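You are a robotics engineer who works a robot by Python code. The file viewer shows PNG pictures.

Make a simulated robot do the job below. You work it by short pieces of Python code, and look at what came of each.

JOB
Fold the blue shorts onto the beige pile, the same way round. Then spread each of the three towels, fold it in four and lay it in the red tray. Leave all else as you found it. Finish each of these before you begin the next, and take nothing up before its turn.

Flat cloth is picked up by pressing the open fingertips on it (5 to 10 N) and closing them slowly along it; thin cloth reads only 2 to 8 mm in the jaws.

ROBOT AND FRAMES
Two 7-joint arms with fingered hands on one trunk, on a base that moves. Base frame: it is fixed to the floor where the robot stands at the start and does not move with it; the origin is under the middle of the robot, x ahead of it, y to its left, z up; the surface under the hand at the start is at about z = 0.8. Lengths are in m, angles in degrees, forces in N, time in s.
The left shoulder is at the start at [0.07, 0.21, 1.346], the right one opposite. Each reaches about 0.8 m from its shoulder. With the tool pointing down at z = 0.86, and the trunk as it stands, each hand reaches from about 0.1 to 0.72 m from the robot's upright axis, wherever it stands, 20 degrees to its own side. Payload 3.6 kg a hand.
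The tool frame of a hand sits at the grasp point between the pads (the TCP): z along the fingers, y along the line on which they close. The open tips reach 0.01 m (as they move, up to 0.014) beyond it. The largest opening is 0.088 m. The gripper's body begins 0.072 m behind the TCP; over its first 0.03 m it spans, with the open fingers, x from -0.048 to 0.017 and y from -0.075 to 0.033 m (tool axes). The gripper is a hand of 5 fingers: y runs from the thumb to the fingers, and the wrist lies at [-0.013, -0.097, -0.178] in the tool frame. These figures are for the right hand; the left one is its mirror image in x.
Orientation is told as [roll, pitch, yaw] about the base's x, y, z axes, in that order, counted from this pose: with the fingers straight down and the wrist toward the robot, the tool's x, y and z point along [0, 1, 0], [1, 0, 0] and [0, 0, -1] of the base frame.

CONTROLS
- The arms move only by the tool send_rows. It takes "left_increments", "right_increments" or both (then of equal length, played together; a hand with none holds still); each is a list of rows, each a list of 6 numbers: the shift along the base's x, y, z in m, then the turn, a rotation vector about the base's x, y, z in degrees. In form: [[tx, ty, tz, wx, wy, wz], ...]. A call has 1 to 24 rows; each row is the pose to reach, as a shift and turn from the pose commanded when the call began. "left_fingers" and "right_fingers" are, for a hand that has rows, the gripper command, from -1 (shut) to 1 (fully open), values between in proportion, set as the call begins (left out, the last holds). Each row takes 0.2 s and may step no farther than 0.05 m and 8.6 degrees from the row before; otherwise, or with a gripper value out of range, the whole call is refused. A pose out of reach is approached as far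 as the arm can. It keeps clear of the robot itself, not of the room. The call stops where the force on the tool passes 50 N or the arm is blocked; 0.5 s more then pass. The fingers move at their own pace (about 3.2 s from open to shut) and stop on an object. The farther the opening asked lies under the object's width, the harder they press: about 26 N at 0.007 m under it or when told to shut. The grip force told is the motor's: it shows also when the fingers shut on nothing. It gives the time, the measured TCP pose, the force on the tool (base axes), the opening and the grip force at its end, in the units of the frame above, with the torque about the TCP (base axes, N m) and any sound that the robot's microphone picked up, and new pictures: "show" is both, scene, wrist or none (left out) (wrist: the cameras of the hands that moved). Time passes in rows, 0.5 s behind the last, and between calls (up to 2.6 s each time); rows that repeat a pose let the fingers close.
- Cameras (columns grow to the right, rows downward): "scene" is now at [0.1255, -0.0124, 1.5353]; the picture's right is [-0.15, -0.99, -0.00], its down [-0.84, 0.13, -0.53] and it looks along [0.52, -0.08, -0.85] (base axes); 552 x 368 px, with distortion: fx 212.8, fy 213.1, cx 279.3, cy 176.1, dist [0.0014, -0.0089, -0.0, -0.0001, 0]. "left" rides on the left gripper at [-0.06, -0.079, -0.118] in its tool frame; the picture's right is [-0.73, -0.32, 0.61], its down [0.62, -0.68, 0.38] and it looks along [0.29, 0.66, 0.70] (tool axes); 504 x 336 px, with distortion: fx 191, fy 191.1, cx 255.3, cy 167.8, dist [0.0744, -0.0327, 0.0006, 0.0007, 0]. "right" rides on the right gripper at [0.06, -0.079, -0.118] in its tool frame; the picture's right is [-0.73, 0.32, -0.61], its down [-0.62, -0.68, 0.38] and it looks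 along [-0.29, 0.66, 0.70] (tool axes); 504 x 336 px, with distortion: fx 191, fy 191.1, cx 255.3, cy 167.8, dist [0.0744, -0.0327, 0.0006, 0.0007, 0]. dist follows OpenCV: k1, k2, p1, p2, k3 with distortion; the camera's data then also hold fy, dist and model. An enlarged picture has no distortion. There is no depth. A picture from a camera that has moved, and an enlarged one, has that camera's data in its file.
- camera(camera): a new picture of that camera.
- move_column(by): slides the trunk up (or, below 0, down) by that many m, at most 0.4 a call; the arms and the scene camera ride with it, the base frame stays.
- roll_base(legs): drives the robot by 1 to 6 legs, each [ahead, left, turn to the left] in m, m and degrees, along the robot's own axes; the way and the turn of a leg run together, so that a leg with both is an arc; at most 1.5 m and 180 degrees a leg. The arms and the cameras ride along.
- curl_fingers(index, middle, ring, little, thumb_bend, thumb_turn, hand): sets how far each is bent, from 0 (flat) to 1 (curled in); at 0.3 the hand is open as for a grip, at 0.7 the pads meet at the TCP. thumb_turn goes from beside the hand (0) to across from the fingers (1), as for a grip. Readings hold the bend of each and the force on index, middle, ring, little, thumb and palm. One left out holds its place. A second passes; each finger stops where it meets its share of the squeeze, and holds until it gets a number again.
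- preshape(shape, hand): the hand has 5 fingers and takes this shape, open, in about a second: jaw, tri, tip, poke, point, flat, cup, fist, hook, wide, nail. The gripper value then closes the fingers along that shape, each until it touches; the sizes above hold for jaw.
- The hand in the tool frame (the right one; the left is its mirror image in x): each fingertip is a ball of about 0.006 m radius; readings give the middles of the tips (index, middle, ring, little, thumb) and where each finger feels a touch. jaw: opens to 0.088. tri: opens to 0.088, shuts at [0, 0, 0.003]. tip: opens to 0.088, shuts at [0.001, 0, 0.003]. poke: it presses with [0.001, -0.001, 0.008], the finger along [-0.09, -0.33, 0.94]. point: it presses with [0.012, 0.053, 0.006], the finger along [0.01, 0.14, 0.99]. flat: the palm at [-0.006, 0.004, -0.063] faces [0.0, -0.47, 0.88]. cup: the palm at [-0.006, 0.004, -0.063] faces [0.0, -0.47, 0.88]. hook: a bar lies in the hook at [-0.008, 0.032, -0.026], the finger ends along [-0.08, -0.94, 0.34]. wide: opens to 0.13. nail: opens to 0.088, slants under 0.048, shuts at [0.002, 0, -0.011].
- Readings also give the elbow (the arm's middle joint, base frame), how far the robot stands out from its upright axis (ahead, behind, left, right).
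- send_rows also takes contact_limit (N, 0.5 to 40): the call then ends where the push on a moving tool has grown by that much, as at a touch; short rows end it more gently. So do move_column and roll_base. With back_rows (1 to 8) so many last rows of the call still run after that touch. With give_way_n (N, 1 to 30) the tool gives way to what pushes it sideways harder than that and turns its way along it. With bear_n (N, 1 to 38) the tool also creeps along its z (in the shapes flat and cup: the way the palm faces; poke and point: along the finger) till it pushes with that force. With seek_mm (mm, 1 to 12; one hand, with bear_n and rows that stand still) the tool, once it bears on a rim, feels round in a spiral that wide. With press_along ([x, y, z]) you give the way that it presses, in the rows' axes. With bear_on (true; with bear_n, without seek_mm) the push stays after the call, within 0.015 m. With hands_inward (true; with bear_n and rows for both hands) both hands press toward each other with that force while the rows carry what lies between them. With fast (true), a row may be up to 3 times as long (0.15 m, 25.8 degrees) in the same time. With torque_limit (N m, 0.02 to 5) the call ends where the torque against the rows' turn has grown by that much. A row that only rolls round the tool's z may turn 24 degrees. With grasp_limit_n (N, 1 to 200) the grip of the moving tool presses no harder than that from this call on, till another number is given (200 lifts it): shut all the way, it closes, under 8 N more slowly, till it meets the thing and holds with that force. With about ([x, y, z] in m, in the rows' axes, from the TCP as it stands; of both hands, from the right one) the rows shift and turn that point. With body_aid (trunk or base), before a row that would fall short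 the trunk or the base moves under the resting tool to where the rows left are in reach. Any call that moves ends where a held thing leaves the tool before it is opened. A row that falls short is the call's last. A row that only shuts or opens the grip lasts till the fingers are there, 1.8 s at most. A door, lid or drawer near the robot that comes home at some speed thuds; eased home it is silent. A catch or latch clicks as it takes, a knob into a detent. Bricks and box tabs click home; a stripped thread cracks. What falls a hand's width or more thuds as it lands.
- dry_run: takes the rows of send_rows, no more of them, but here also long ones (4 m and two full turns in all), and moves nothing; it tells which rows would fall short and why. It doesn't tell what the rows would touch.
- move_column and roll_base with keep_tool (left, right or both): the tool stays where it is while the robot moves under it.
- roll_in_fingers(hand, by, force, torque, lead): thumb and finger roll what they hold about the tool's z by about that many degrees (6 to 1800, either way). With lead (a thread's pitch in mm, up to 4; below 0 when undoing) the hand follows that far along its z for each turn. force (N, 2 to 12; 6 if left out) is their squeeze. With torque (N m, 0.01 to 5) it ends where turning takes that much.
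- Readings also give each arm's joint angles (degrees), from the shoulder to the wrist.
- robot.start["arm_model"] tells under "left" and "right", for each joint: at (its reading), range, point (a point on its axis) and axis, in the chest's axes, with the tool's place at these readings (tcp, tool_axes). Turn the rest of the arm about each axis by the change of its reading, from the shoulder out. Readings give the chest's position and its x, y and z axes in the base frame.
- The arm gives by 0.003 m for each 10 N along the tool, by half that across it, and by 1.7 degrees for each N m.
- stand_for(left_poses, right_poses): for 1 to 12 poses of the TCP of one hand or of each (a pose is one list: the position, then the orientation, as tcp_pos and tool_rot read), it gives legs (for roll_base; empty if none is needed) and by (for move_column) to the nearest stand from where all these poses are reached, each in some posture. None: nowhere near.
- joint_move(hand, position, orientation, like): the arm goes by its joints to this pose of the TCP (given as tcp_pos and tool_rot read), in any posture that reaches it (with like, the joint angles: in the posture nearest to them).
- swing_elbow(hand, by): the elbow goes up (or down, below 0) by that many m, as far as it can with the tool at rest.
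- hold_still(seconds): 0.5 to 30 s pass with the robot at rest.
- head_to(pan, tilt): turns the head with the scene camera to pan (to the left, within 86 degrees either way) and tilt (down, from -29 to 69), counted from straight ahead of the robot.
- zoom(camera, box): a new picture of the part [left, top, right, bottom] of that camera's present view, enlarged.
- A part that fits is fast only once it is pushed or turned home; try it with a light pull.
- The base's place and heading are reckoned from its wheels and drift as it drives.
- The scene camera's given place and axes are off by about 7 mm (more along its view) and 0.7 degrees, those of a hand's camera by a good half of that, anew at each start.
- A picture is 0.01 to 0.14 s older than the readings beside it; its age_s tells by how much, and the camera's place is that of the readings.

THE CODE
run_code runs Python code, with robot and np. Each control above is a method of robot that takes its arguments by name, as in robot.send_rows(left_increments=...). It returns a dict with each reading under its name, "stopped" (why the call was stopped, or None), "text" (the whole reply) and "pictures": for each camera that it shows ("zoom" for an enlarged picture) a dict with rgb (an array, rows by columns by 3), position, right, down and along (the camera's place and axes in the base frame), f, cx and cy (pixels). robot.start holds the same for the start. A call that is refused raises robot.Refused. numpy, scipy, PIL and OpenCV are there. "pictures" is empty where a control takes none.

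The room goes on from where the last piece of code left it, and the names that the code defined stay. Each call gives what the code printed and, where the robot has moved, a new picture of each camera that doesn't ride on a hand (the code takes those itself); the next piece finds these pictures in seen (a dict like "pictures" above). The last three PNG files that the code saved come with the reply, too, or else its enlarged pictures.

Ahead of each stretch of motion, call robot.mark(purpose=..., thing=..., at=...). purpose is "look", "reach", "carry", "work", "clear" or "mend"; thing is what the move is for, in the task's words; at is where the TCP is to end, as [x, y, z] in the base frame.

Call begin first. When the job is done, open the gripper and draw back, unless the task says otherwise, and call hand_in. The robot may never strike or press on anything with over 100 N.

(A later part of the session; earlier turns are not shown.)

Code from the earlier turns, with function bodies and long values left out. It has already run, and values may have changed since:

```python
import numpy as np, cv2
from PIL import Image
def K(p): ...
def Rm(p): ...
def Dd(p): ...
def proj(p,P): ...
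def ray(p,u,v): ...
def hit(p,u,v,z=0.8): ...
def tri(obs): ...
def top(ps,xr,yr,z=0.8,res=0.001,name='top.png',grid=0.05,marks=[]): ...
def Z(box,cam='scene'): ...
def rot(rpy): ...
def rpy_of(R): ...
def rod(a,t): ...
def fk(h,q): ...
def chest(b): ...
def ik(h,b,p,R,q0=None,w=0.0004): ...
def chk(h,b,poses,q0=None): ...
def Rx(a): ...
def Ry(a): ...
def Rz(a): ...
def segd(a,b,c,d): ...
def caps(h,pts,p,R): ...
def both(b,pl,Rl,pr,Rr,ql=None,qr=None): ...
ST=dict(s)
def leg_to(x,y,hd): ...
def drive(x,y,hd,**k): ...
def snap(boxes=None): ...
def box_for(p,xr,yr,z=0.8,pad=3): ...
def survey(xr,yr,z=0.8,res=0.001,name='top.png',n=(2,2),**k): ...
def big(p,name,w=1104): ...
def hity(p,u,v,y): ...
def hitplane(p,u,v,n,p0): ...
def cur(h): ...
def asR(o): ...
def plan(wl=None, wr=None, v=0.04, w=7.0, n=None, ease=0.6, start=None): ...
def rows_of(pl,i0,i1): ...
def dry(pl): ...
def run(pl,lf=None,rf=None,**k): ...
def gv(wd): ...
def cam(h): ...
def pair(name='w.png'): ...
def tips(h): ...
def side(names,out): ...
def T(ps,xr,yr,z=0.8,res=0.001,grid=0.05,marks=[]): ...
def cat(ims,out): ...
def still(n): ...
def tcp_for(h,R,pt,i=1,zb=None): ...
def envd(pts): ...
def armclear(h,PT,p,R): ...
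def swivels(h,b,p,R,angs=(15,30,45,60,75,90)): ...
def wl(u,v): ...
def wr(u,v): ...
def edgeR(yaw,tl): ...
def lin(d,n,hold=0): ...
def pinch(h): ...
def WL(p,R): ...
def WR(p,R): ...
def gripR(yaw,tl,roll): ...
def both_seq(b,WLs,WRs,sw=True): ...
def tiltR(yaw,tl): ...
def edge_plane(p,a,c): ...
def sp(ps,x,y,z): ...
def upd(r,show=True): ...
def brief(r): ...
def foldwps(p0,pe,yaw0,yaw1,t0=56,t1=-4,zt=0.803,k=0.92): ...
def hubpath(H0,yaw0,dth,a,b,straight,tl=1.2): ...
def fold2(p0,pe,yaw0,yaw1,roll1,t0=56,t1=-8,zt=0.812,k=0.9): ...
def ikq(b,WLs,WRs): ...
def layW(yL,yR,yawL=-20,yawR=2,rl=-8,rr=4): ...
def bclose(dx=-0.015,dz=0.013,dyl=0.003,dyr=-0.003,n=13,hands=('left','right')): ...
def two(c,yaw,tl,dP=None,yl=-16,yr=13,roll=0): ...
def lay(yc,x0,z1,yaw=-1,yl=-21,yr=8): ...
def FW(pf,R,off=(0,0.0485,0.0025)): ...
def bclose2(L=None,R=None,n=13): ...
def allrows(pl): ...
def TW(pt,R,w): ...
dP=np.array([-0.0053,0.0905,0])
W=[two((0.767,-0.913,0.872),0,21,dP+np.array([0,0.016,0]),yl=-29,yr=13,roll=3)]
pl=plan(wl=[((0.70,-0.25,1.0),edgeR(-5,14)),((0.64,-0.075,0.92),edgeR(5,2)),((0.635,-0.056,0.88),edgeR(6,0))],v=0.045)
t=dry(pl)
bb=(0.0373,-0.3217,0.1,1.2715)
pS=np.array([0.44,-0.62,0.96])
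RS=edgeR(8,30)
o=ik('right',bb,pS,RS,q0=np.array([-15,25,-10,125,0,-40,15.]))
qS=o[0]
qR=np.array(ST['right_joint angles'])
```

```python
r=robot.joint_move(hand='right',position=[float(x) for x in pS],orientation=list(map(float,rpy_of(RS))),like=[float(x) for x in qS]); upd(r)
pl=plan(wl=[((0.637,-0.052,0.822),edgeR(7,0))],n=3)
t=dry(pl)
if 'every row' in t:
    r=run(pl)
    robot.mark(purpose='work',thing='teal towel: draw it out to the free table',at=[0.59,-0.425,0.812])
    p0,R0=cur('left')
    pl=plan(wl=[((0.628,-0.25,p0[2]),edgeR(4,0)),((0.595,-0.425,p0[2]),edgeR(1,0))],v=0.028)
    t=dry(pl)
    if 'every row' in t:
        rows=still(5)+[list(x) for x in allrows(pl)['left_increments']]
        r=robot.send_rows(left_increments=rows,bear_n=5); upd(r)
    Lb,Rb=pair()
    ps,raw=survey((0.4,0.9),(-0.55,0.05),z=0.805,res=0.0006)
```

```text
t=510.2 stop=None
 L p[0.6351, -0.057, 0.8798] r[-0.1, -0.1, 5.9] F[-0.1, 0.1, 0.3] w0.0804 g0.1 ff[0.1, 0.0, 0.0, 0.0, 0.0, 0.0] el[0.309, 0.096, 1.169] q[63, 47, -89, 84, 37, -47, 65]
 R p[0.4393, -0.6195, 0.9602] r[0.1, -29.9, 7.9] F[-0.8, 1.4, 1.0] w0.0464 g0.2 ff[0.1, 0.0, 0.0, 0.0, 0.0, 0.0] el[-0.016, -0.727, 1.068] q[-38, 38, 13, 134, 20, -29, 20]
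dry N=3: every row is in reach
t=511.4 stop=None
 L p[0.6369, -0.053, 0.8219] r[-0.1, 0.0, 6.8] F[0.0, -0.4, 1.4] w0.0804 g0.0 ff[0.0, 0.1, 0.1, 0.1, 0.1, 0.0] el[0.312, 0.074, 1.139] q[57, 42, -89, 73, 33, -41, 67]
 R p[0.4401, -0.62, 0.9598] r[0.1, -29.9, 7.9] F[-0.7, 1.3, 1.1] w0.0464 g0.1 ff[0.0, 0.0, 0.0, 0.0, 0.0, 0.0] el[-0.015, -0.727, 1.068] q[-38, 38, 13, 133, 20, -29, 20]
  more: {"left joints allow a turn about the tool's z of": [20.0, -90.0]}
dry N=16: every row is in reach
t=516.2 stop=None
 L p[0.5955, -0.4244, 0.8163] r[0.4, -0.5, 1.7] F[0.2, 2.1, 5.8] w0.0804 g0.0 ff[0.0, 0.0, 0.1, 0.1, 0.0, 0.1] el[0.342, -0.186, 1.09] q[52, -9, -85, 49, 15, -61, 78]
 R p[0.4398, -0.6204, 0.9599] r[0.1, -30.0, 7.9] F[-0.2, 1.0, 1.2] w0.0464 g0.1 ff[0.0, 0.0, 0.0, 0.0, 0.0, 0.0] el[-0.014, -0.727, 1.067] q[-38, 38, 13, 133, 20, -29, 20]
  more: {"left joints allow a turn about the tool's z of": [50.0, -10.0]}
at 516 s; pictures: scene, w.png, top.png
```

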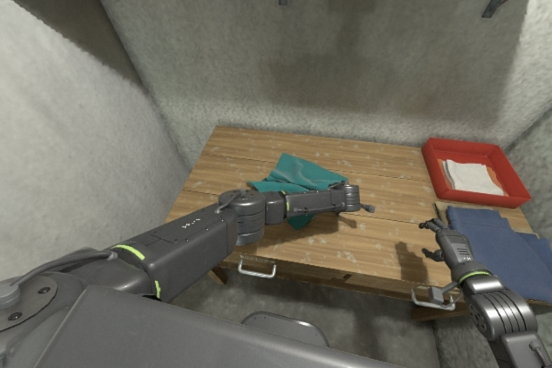

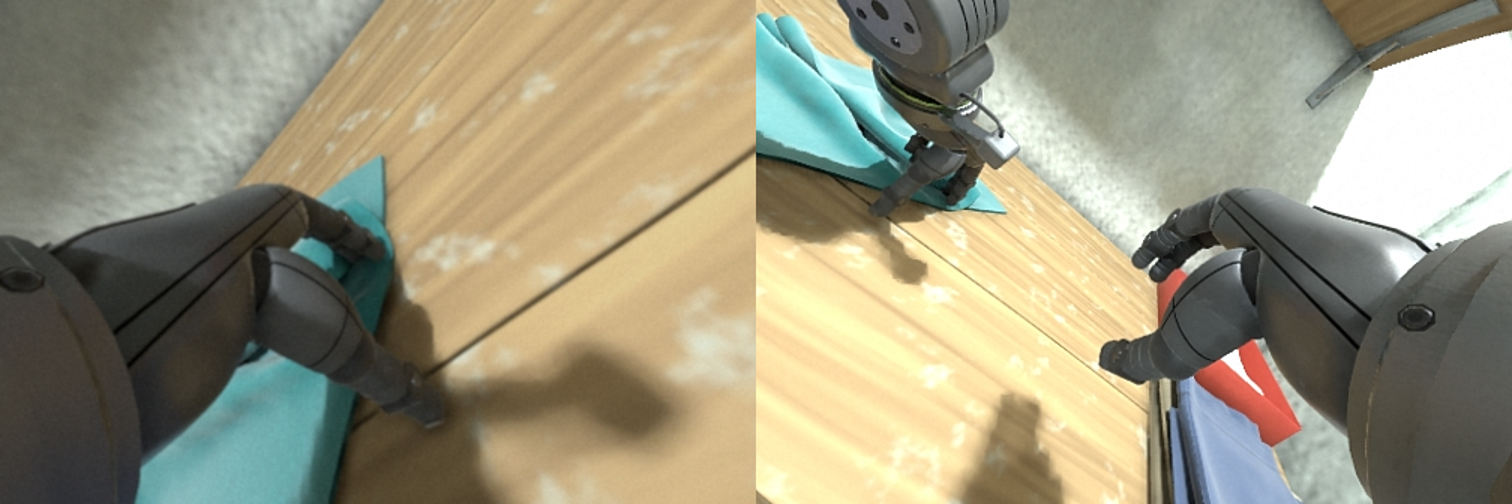

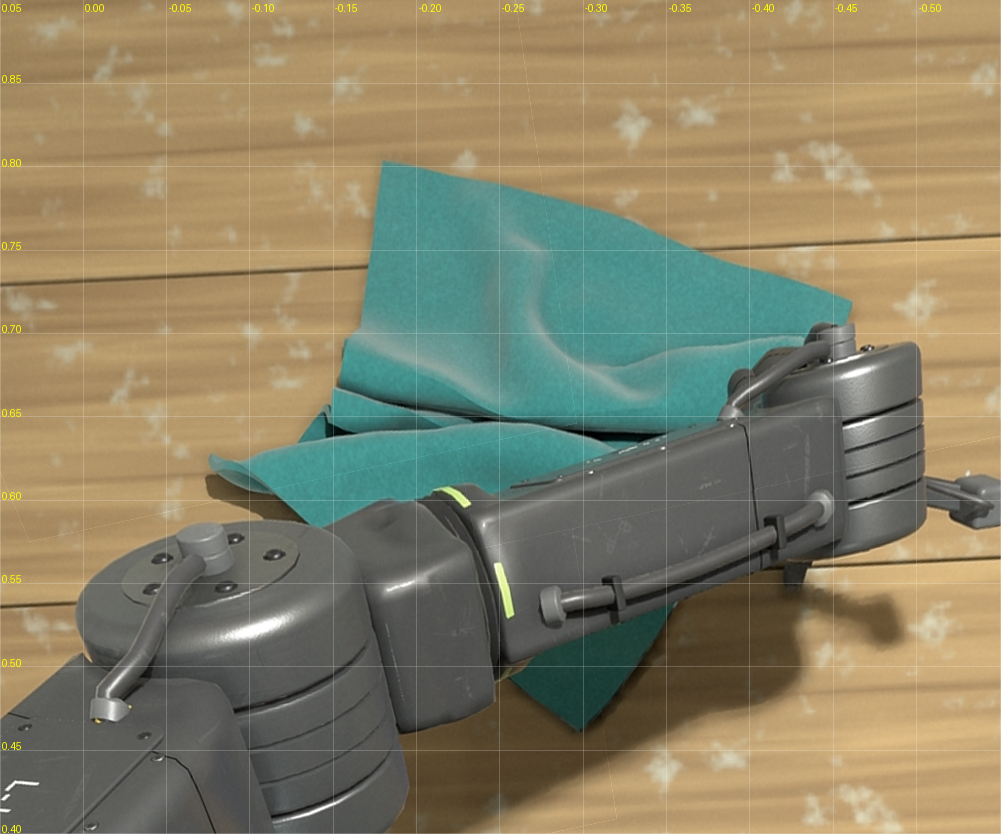

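```python
robot.mark(purpose='reach',thing='teal towel, near corners',at=[0.59,-0.12,0.815])
pl=plan(wl=[((0.59,-0.415,0.865),edgeR(0,2)),((0.55,-0.25,0.915),edgeR(-8,10)),((0.50,-0.06,0.92),edgeR(-15,16))],v=0.045)
t=dry(pl)
if 'every row' in t:
    r=run(pl,lf=gv(0.045))
    Lb,Rb=pair()
    ps,raw=survey((0.4,0.9),(-0.55,0.05),z=0.805,res=0.0006)
```

```text
dry N=14: every row is in reach
t=519.5 stop=None
 L p[0.499, -0.0592, 0.9185] r[0.0, -15.4, -15.7] F[0.5, -0.4, -0.2] w0.0440 g0.0 ff[0.0, 0.1, 0.1, 0.0, 0.0, 0.1] el[0.186, 0.178, 1.199] q[48, 75, -86, 120, 2, -33, 78]
 R p[0.44, -0.6194, 0.9603] r[0.1, -29.9, 7.9] F[-0.6, 1.1, 1.2] w0.0464 g0.1 ff[0.0, 0.0, 0.1, 0.1, 0.0, 0.0] el[-0.014, -0.728, 1.067] q[-38, 38, 13, 133, 20, -29, 20]
  more: {"left joints allow a turn about the tool's z of": [30.0, -50.0]}
at 519 s; pictures: scene, w.png, top.png
```

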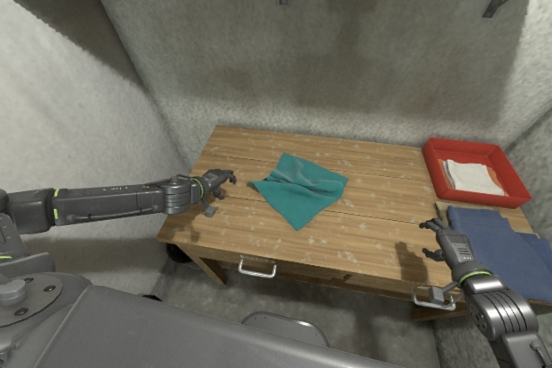

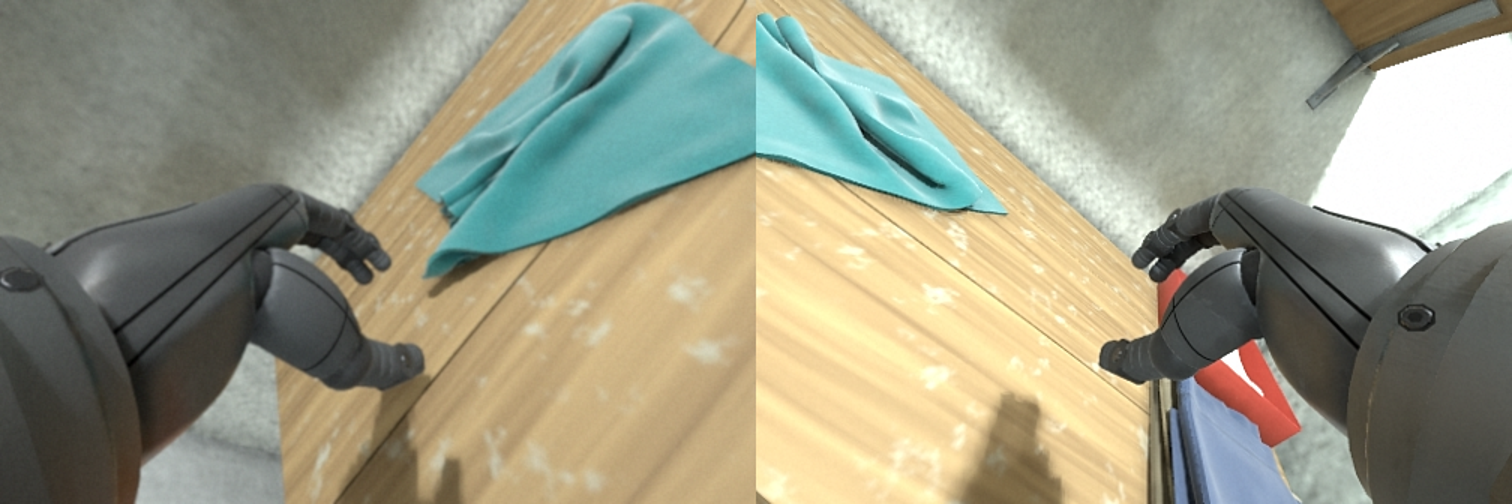

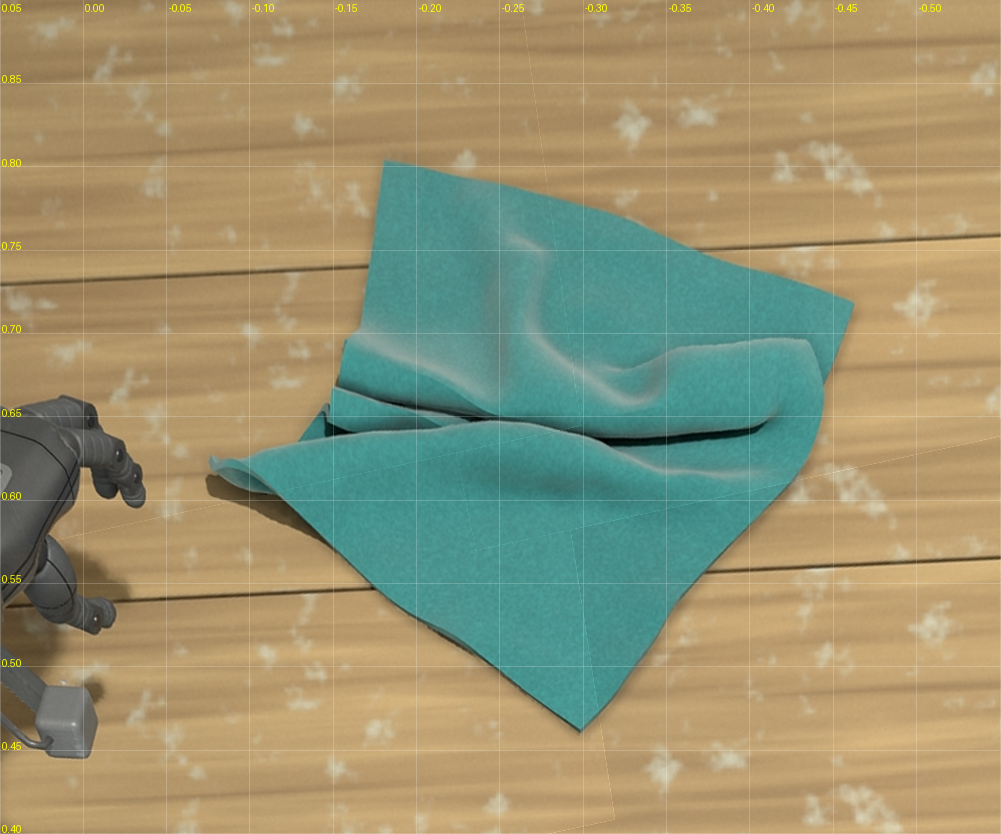

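```python
a=Z([238,160,298,200]); big(a,'z.png',1104)
b_=Z([255,100,375,210],'left'); big(b_,'z2.png',1104)
```

```text
at 519 s; pictures: z.png, z2.png
```

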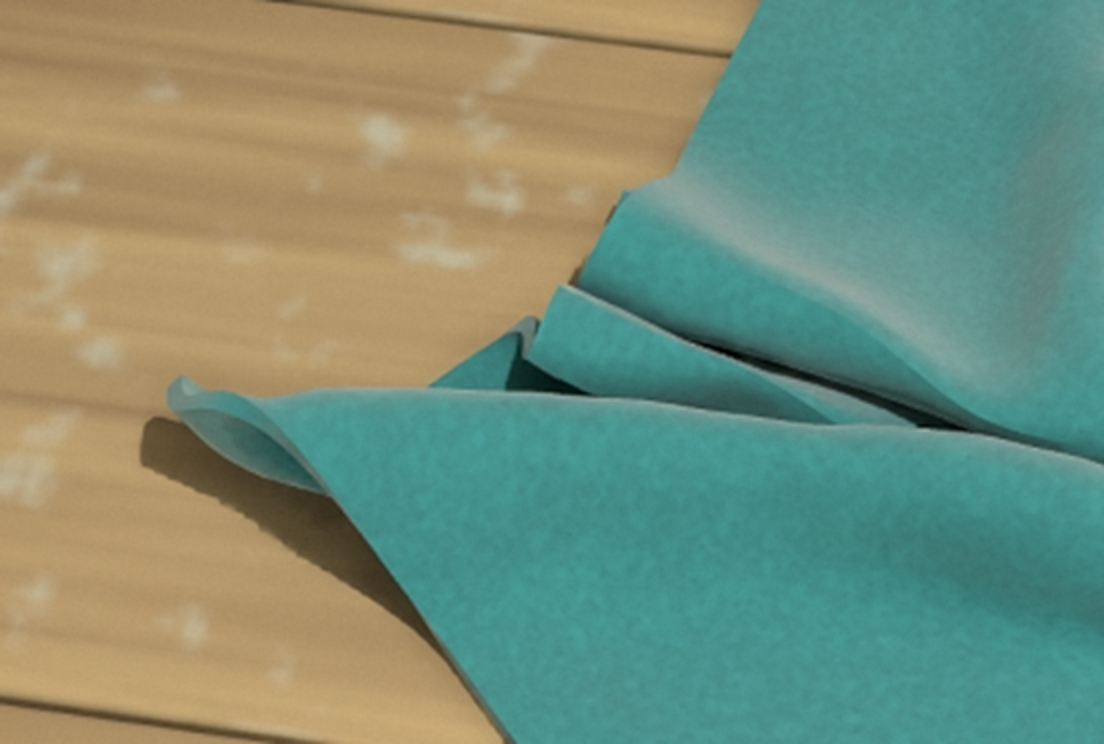

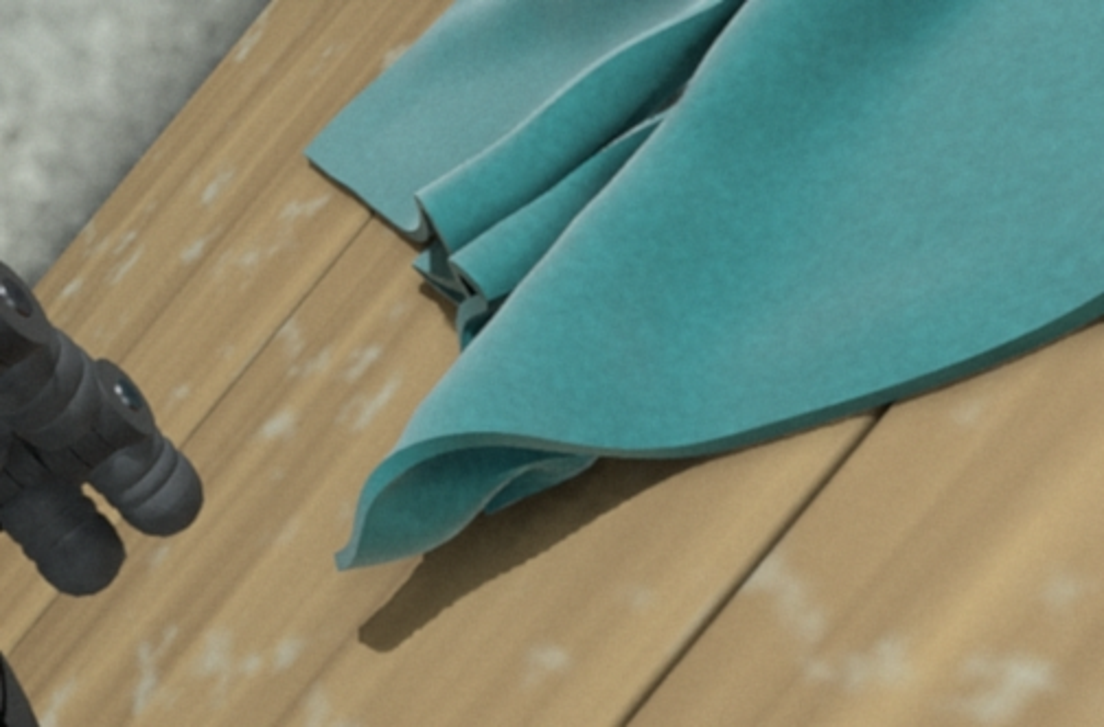

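```python
ka=a['rgb'].shape[1]/1104; kb=b_['rgb'].shape[1]/1104
print('tip',tri([(a,178*ka,390*ka),(b_,342*kb,562*kb)]))
print('arch',tri([(a,270*ka,405*ka),(b_,470*kb,437*kb)]))
for u,v in [(330,495),(400,580),(330,392),(450,392)]:
    print((u,v),[np.round(hit(a,u*ka,v*ka,z),3).tolist() for z in (0.805,0.82)])
print('shadow tip',np.round(hit(b_,370*kb,640*kb,0.80),3),np.round(hit(a,147*ka,440*ka,0.80),3))
c_=Z([280,205,320,240]); big(c_,'z.png',700)
```

```text
tip [ 0.617  -0.0792  0.8157]
arch [ 0.594  -0.1129  0.8391]
(330, 495) [[0.603, -0.117, 0.805], [0.594, -0.121, 0.82]]
(400, 580) [[0.586, -0.136, 0.805], [0.577, -0.14, 0.82]]
(330, 392) [[0.629, -0.109, 0.805], [0.619, -0.114, 0.82]]
(450, 392) [[0.634, -0.134, 0.805], [0.624, -0.138, 0.82]]
shadow tip [ 0.611 -0.068  0.8  ] [ 0.612 -0.074  0.8  ]
at 519 s; pictures: z.png
```

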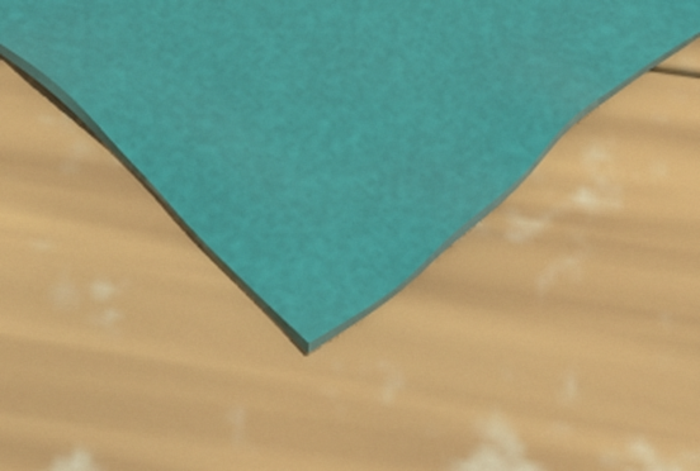

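```python
RL0=edgeR(-4,15); RR0=edgeR(14,0)
PL0=np.array([0.607,-0.117,0.819]); PR0=np.array([0.504,-0.293,0.818])
WLs=[(np.array([0.57,-0.095,0.90]),edgeR(-8,15)),(PL0+[-0.003,0.002,0.04],RL0),(PL0,RL0)]
WRs=[(np.array([0.475,-0.43,0.92]),edgeR(12,12)),(PR0+[-0.003,-0.012,0.04],RR0),(PR0,RR0)]
pl=plan(wl=WLs,wr=WRs,v=0.04)
both_seq(bb,WLs,WRs,sw=False)
t=dry(pl)
if 'every row' in t:
    r=run(pl,lf=gv(0.047),rf=gv(0.038))
    Lb,Rb=pair()
```

```text
L 0.000 0.0 [ 51  59 -85 108   6 -42  78] [0.25 0.14 1.16] | R 0.000 0.0 [ -7  12 -21 127  -2 -69  14] [ 0.1  -0.59  0.97] clear 0.227
L 0.000 0.0 [ 49  49 -84  95   3 -43  82] [0.28 0.1  1.13] | R 0.000 0.0 [  6  -6 -31 100 -12 -73  17] [ 0.17 -0.49  0.97] clear 0.083
L 0.000 0.0 [ 45  44 -83  87  -3 -39  85] [0.28 0.08 1.11] | R 0.000 0.0 [  6  -6 -32  91 -14 -65  20] [ 0.17 -0.49  0.97] clear 0.069
dry N=11: every row is in reach
t=522.9 stop=None
 L p[0.6075, -0.1166, 0.8182] r[-0.3, -14.9, -3.9] F[0.0, 0.0, 0.5] w0.0464 g0.1 ff[0.1, 0.1, 0.0, 0.0, 0.0, 0.1] el[0.283, 0.082, 1.11] q[47, 44, -86, 87, -3, -40, 87]
 R p[0.5041, -0.294, 0.8183] r[-0.1, -0.1, 14.0] F[-0.1, 0.2, 0.1] w0.0360 g0.2 ff[0.0, 0.0, 0.0, 0.1, 0.0, 0.1] el[0.208, -0.541, 0.981] q[16, 6, -47, 92, -6, -68, 36]
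  more: {"left joints allow a turn about the tool's z of": [140.0, -60.0], "right joints allow a turn about the tool's z of": [30.0, -130.0]}
at 523 s; pictures: scene, w.png
```

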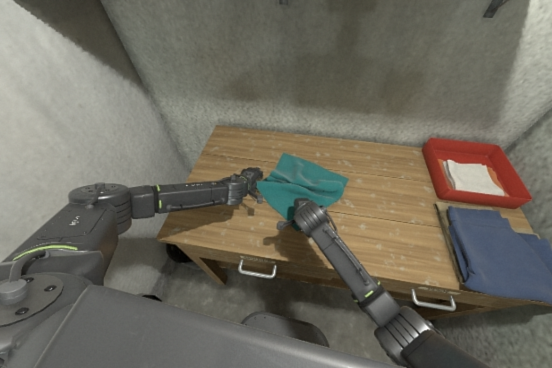

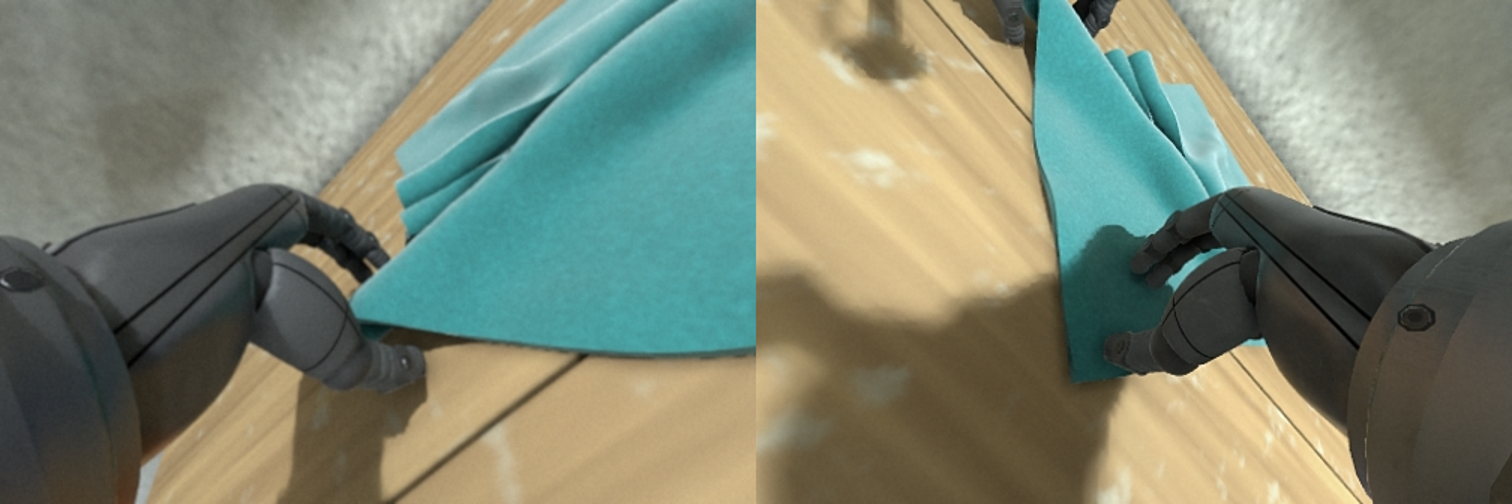

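```python
import inspect
print(cur('left'),cur('right'))
Lb,Rb=pair()
```

```text
(array([ 0.6075, -0.1166,  0.8182]), array([[ 0.0694,  0.9641,  0.2562],
       [ 0.9976, -0.0657, -0.0227],
       [-0.0051,  0.2571, -0.9664]])) (array([ 0.5041, -0.294 ,  0.8183]), array([[-0.2419,  0.9703,  0.0021],
       [ 0.9703,  0.2419, -0.0013],
       [-0.0017,  0.0017, -1.    ]]))
at 523 s; pictures: w.png
```

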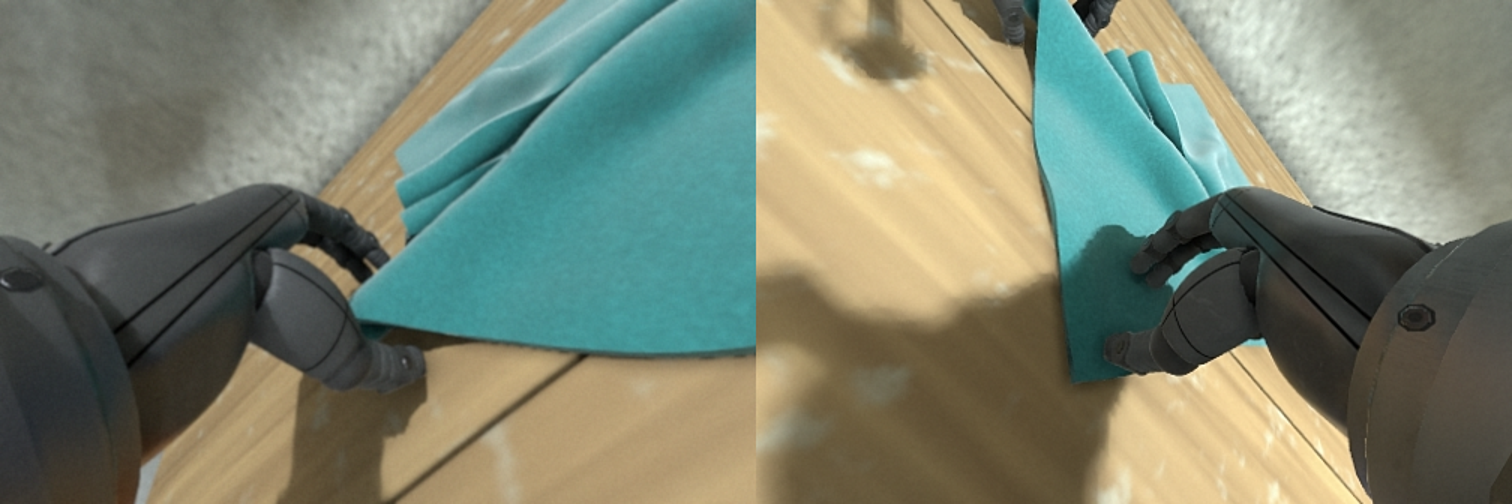

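```python
p=snap(); big(p,'s.png')
print(tips('left'),tips('right'))
```

```text
[[ 0.6357 -0.1262  0.8219]
 [ 0.6369 -0.1118  0.8232]
 [ 0.591  -0.0937  0.8611]
 [ 0.5894 -0.084   0.8668]
 [ 0.5788 -0.1148  0.8082]] [[ 0.5265 -0.2807  0.8149]
 [ 0.5296 -0.2955  0.8146]
 [ 0.5029 -0.3163  0.8649]
 [ 0.5046 -0.3255  0.8704]
 [ 0.4804 -0.3004  0.815 ]]
at 523 s; pictures: s.png
```

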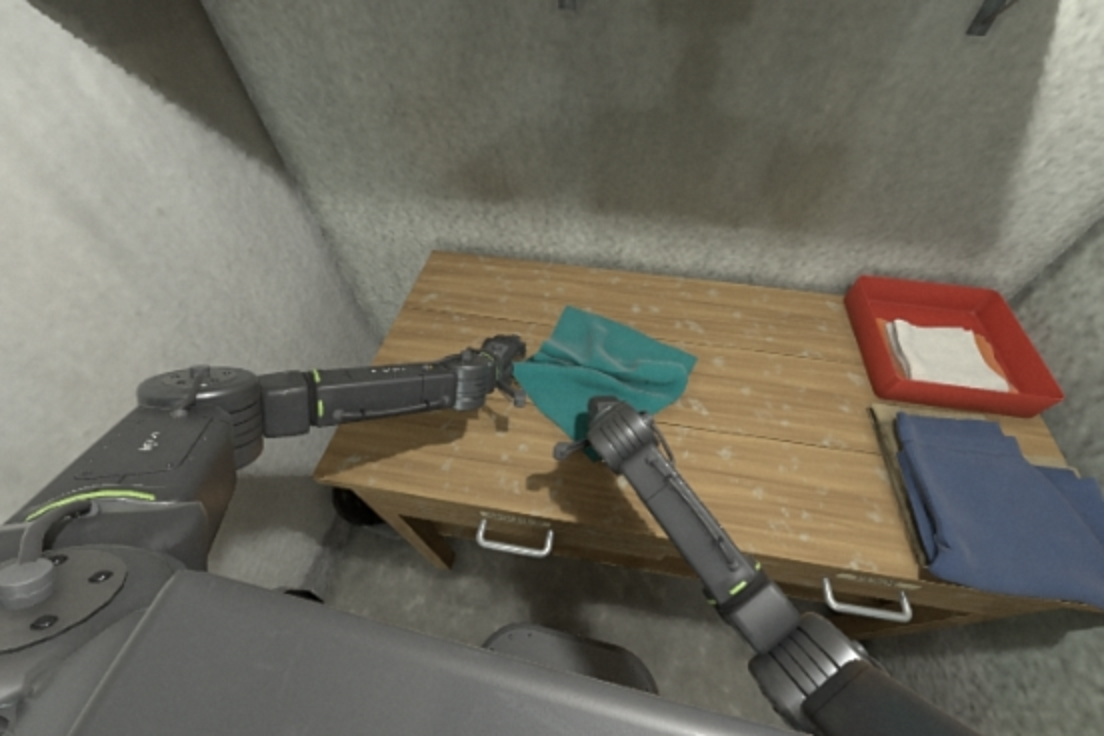

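```python
robot.mark(purpose="reach",thing="teal towel",at=[0.504,-0.294,0.81])
r=upd(robot.send_rows(right_increments=still(4),bear_n=7))
r=upd(robot.send_rows(left_increments=still(8),right_increments=still(8),left_fingers=-1,right_fingers=-1,bear_n=7))
Lb,Rb=pair()
```

```text
t=524.3 stop=None
 L p[0.6072, -0.1168, 0.8182] r[-0.3, -14.9, -3.9] F[-0.1, -0.2, 0.4] w0.0464 g0.1 ff[0.0, 0.0, 0.0, 0.0, 0.0, 0.1] el[0.283, 0.082, 1.109] q[47, 44, -86, 87, -3, -39, 87]
 R p[0.5047, -0.2941, 0.8116] r[-0.1, -0.2, 14.0] F[-0.2, -0.8, 6.4] w0.0396 g0.1 ff[0.0, 0.1, 0.0, 0.1, 0.0, 0.0] el[0.207, -0.54, 0.981] q[15, 6, -47, 91, -6, -66, 36]
  more: {'left_mean force': [-0.03, -0.14, 0.42], 'right_mean force': [0.18, -0.06, 3.37], "right joints allow a turn about the tool's z of": [30.0, -130.0]}
t=528.5 stop=None
 L p[0.6089, -0.1171, 0.8146] r[-0.3, -15.0, -3.9] F[0.2, 1.6, 6.7] w0.0000 g26.1 ff[0.0, 0.0, 0.0, 0.1, 0.1, 0.0] el[0.284, 0.079, 1.106] q[47, 43, -86, 85, -3, -39, 87]
 R p[0.5041, -0.294, 0.8129] r[-0.1, -0.2, 14.0] F[-0.9, -1.1, 7.9] w0.0000 g26.1 ff[0.0, 0.0, 0.0, 0.1, 0.0, 0.0] el[0.208, -0.54, 0.981] q[16, 6, -47, 91, -6, -67, 36]
  more: {'left_mean force': [0.01, 0.9, 6.9], 'right_mean force': [-0.82, -0.06, 6.6], "left joints allow a turn about the tool's z of": [130.0, -60.0], "right joints allow a turn about the tool's z of": [30.0, -130.0]}
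at 529 s; pictures: scene, w.png
```

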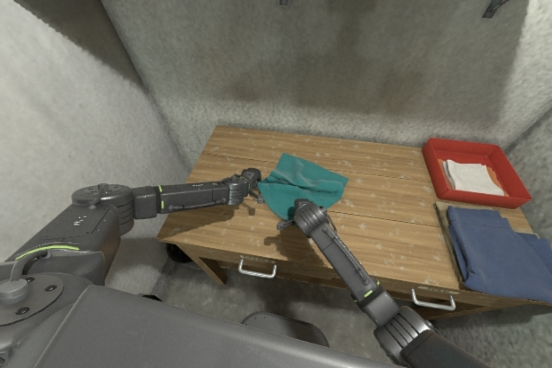

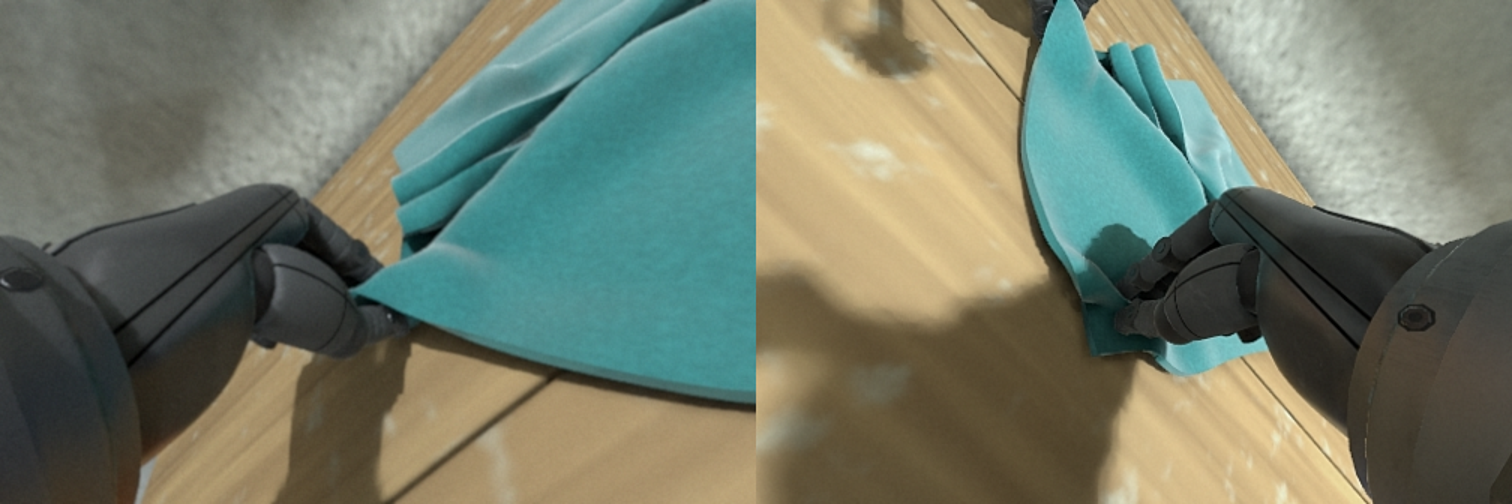

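```python
a=Z([190,150,340,250],'left');b=Z([170,160,320,260],'right')
Image.fromarray(np.hstack([np.array(Image.fromarray(a['rgb']).resize((750,500))),np.array(Image.fromarray(b['rgb']).resize((750,500)))])).save('z.png')
print(r['text'])
```

```text
clock: 528.5
left_tcp_pos: [0.6089, -0.1171, 0.8146]
left_tool_rot: [-0.3, -15.0, -3.9]
left_contact_force: [0.2, 1.6, 6.7]
left_mean force: [0.01, 0.9, 6.9]
left_wrist_torque: [-0.03, 0.03, -0.01]
left_gripper_width: 0.0
left_finger_force: 26.1
left_shape: tri
left_bend: [0.7, 0.71, 1.0, 1.0, 0.68, 1.0]
left_finger forces: [0.0, 0.0, 0.0, 0.1, 0.1, 0.0]
left_fingertips: [[-0.0096, 0.0015, 0.0031], [0.0073, 0.0033, 0.0035], [0.0208, -0.004, -0.0557], [0.0315, -0.0047, -0.0591], [-0.0002, -0.0105, 0.0034]]
left_joint angles: [47.0, 43.0, -85.9, 85.3, -3.2, -38.7, 86.9]
left_elbow: [0.284, 0.079, 1.106]
right_tcp_pos: [0.5041, -0.294, 0.8129]
right_tool_rot: [-0.1, -0.2, 14.0]
right_contact_force: [-0.9, -1.1, 7.9]
right_mean force: [-0.82, -0.06, 6.6]
right_wrist_torque: [-0.06, 0.08, 0.0]
right_gripper_width: 0.0
right_finger_force: 26.1
right_shape: tri
right_bend: [0.67, 0.69, 1.0, 1.0, 0.7, 1.0]
right_finger forces: [0.0, 0.0, 0.0, 0.1, 0.0, 0.0]
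right_fingertips: [[0.0087, 0.0044, 0.0039], [-0.0068, 0.0055, 0.0039], [-0.0213, -0.0048, -0.0549], [-0.0309, -0.0056, -0.0588], [-0.0007, -0.0096, 0.0042]]
right_joint angles: [15.5, 5.7, -46.7, 91.0, -6.1, -66.6, 36.4]
right_elbow: [0.208, -0.54, 0.981]
left joints allow a turn about the tool's z of: [130.0, -60.0]
right joints allow a turn about the tool's z of: [30.0, -130.0]
trunk travel left (down, up): [-0.807, 0.133]
robot x, y, heading: [0.0373, -0.3217, 0.1]
stands out: [0.61, 0.27, 0.47, 0.29]
chest position: [0.0364, -0.3198, 1.2715]
chest axes: [[1.0, 0.0046, -0.0007], [-0.0046, 1.0, -0.0008], [0.0007, 0.0008, 1.0]]
head pan, tilt: [12.0, 51.9]
at 529 s; pictures: z.png
```

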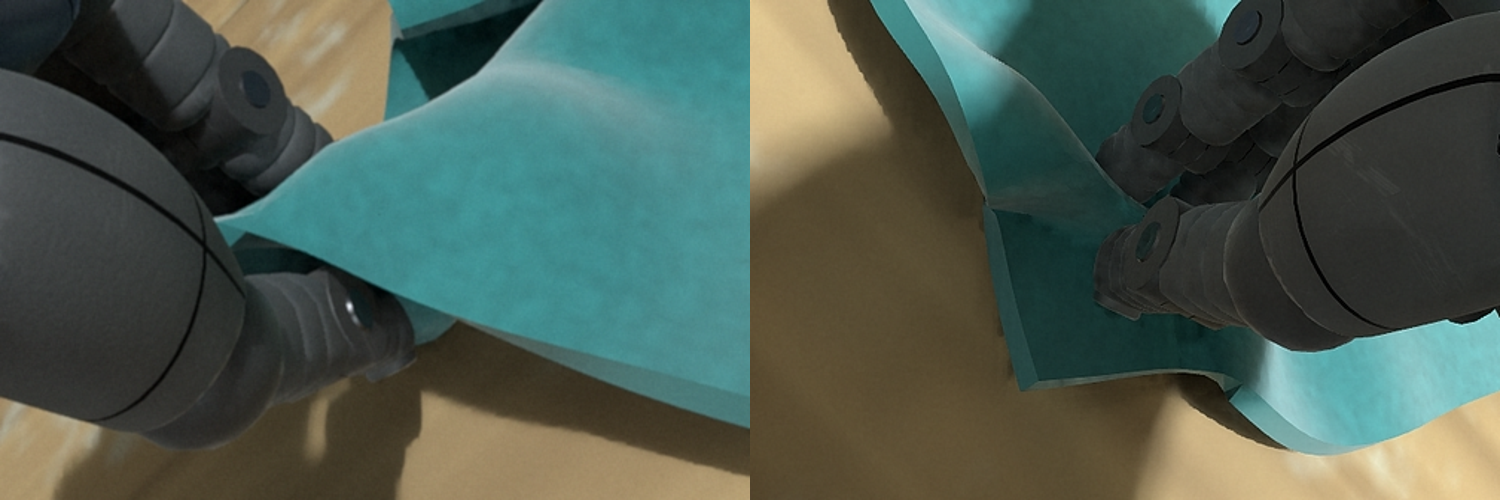

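```python
WL=[((0.612,-0.125,0.89),edgeR(-4,24)),((0.63,-0.16,1.03),edgeR(-4,48)),((0.65,-0.195,1.18),edgeR(-4,72)),((0.66,-0.205,1.27),edgeR(-4,84))]
WR=[((0.53,-0.32,0.89),edgeR(12,16)),((0.595,-0.385,1.03),edgeR(9,44)),((0.645,-0.425,1.18),edgeR(6,72)),((0.66,-0.437,1.27),edgeR(4,84))]
pl=plan(WL,WR,v=0.035,w=6.5)
t=dry(pl)
for i in range(0,len(pl['left'][0]),2): print(i,np.round(pl['left'][0][i],3),np.round(pl['right'][0][i],3),round(np.linalg.norm(pl['left'][0][i]-pl['right'][0][i]),3))
```

```text
dry N=17: every row is in reach
0 [ 0.609 -0.117  0.815] [ 0.504 -0.294  0.813] 0.206
2 [ 0.61  -0.12   0.846] [ 0.514 -0.304  0.845] 0.208
4 [ 0.612 -0.126  0.894] [ 0.532 -0.322  0.894] 0.212
6 [ 0.618 -0.138  0.951] [ 0.558 -0.349  0.951] 0.219
8 [ 0.628 -0.156  1.014] [ 0.588 -0.379  1.014] 0.227
10 [ 0.637 -0.174  1.083] [ 0.615 -0.402  1.083] 0.229
12 [ 0.646 -0.19   1.15 ] [ 0.638 -0.419  1.15 ] 0.23
14 [ 0.653 -0.199  1.21 ] [ 0.651 -0.43   1.21 ] 0.231
16 [ 0.658 -0.204  1.255] [ 0.658 -0.436  1.255] 0.232
at 529 s; pictures: scene
```

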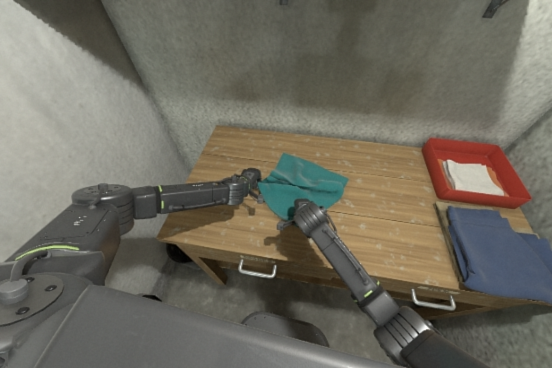

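```python
robot.mark(purpose="work",thing="teal towel",at=[0.66,-0.32,1.27])
r=upd(robot.send_rows(**rows_of(pl,0,7)))
Lb,Rb=pair(); big(snap(),'s.png')
```

```text
t=531.2 stop=None
 L p[0.6236, -0.1468, 0.9787] r[0.1, -39.3, -3.5] F[0.9, 0.7, -0.6] w0.0000 g26.3 ff[0.0, 0.0, 0.0, 0.0, 0.1, 0.0] el[0.267, 0.106, 1.124] q[46, 50, -76, 109, -24, -54, 93]
 R p[0.5732, -0.3642, 0.9779] r[-0.1, -34.3, 9.9] F[-1.1, 1.9, 0.4] w0.0000 g25.9 ff[0.1, 0.0, 0.0, 0.0, 0.1, 0.0] el[0.199, -0.609, 0.988] q[14, 18, -40, 114, -21, -55, 45]
  more: {"left joints allow a turn about the tool's z of": [290.0, -80.0], "right joints allow a turn about the tool's z of": [40.0, -300.0]}
at 532 s; pictures: scene, w.png, s.png
```

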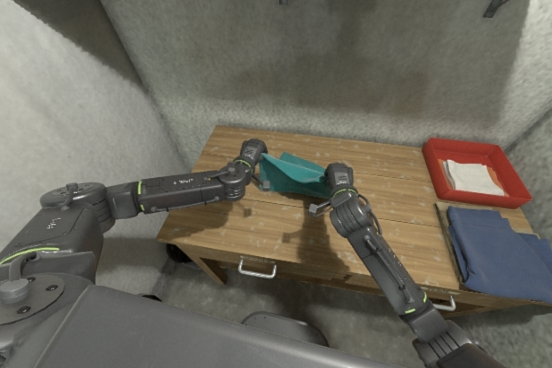

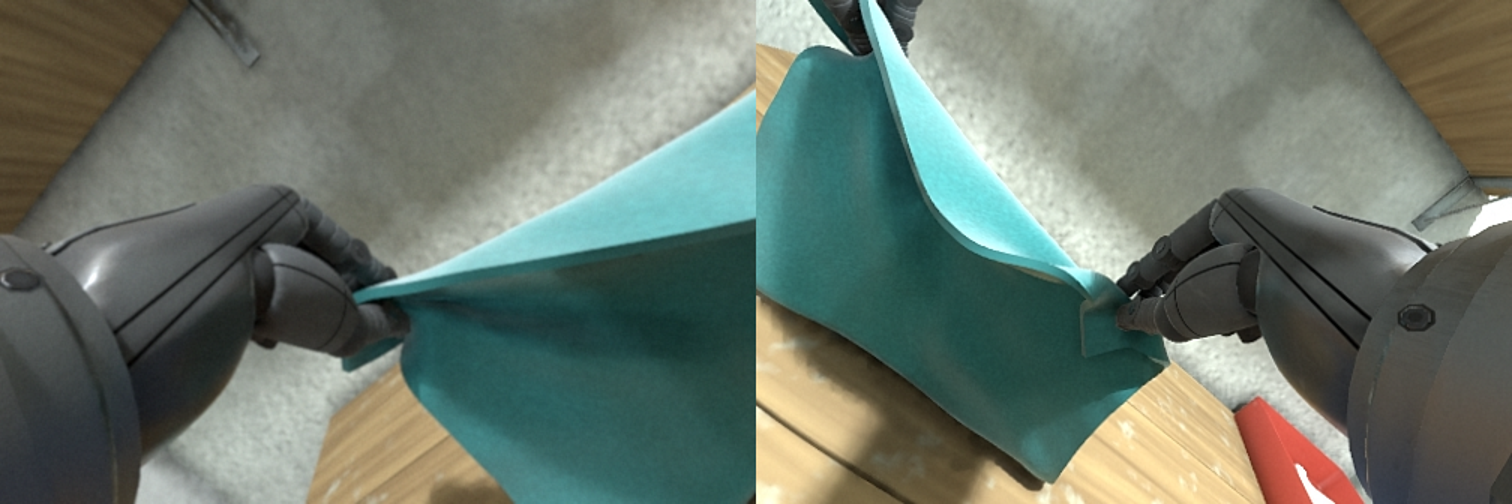

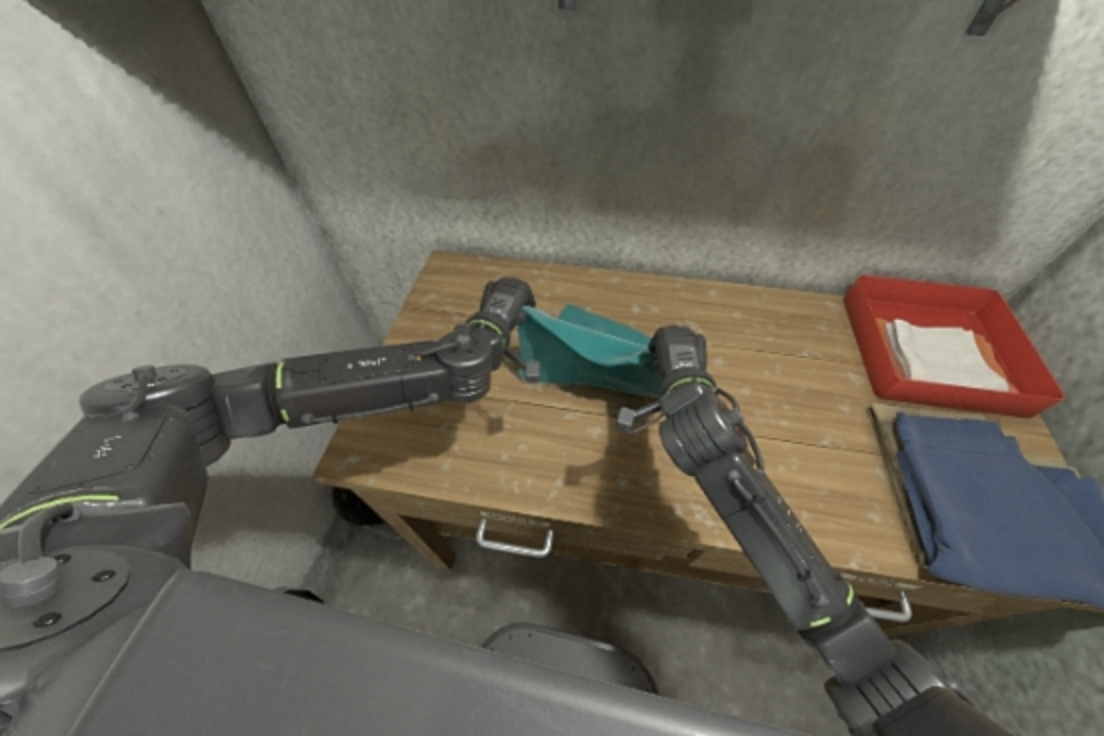

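```python
WL=[((0.64,-0.178,1.09),edgeR(-4,58)),((0.655,-0.201,1.20),edgeR(-4,75)),((0.665,-0.208,1.27),edgeR(-4,84))]
WR=[((0.618,-0.401,1.09),edgeR(8,56)),((0.651,-0.426,1.20),edgeR(5,75)),((0.665,-0.433,1.27),edgeR(4,84))]
pl=plan(WL,WR,v=0.035,w=6.5)
t=dry(pl)
if 'every row' in t:
    r=run(pl)
    Lb,Rb=pair(); big(snap(),'s.png')
```

```text
dry N=11: every row is in reach
t=534.4 stop=None
 L p[0.6651, -0.2081, 1.2702] r[2.5, -84.1, -6.5] F[2.7, 1.5, -2.0] w0.0000 g25.9 ff[0.0, 0.1, 0.1, 0.1, 0.0, 0.0] el[0.327, 0.066, 1.152] q[59, 40, -67, 111, -52, -59, 96]
 R p[0.6657, -0.4334, 1.2701] r[-0.6, -84.1, 5.0] F[-1.7, 2.4, 1.6] w0.0000 g25.6 ff[0.1, 0.0, 0.0, 0.0, 0.0, 0.1] el[0.275, -0.581, 1.019] q[28, 12, -22, 111, -49, -26, 58]
  more: {"left joints allow a turn about the tool's z of": [120.0, -90.0], "right joints allow a turn about the tool's z of": [20.0, -120.0]}
at 535 s; pictures: scene, w.png, s.png
```

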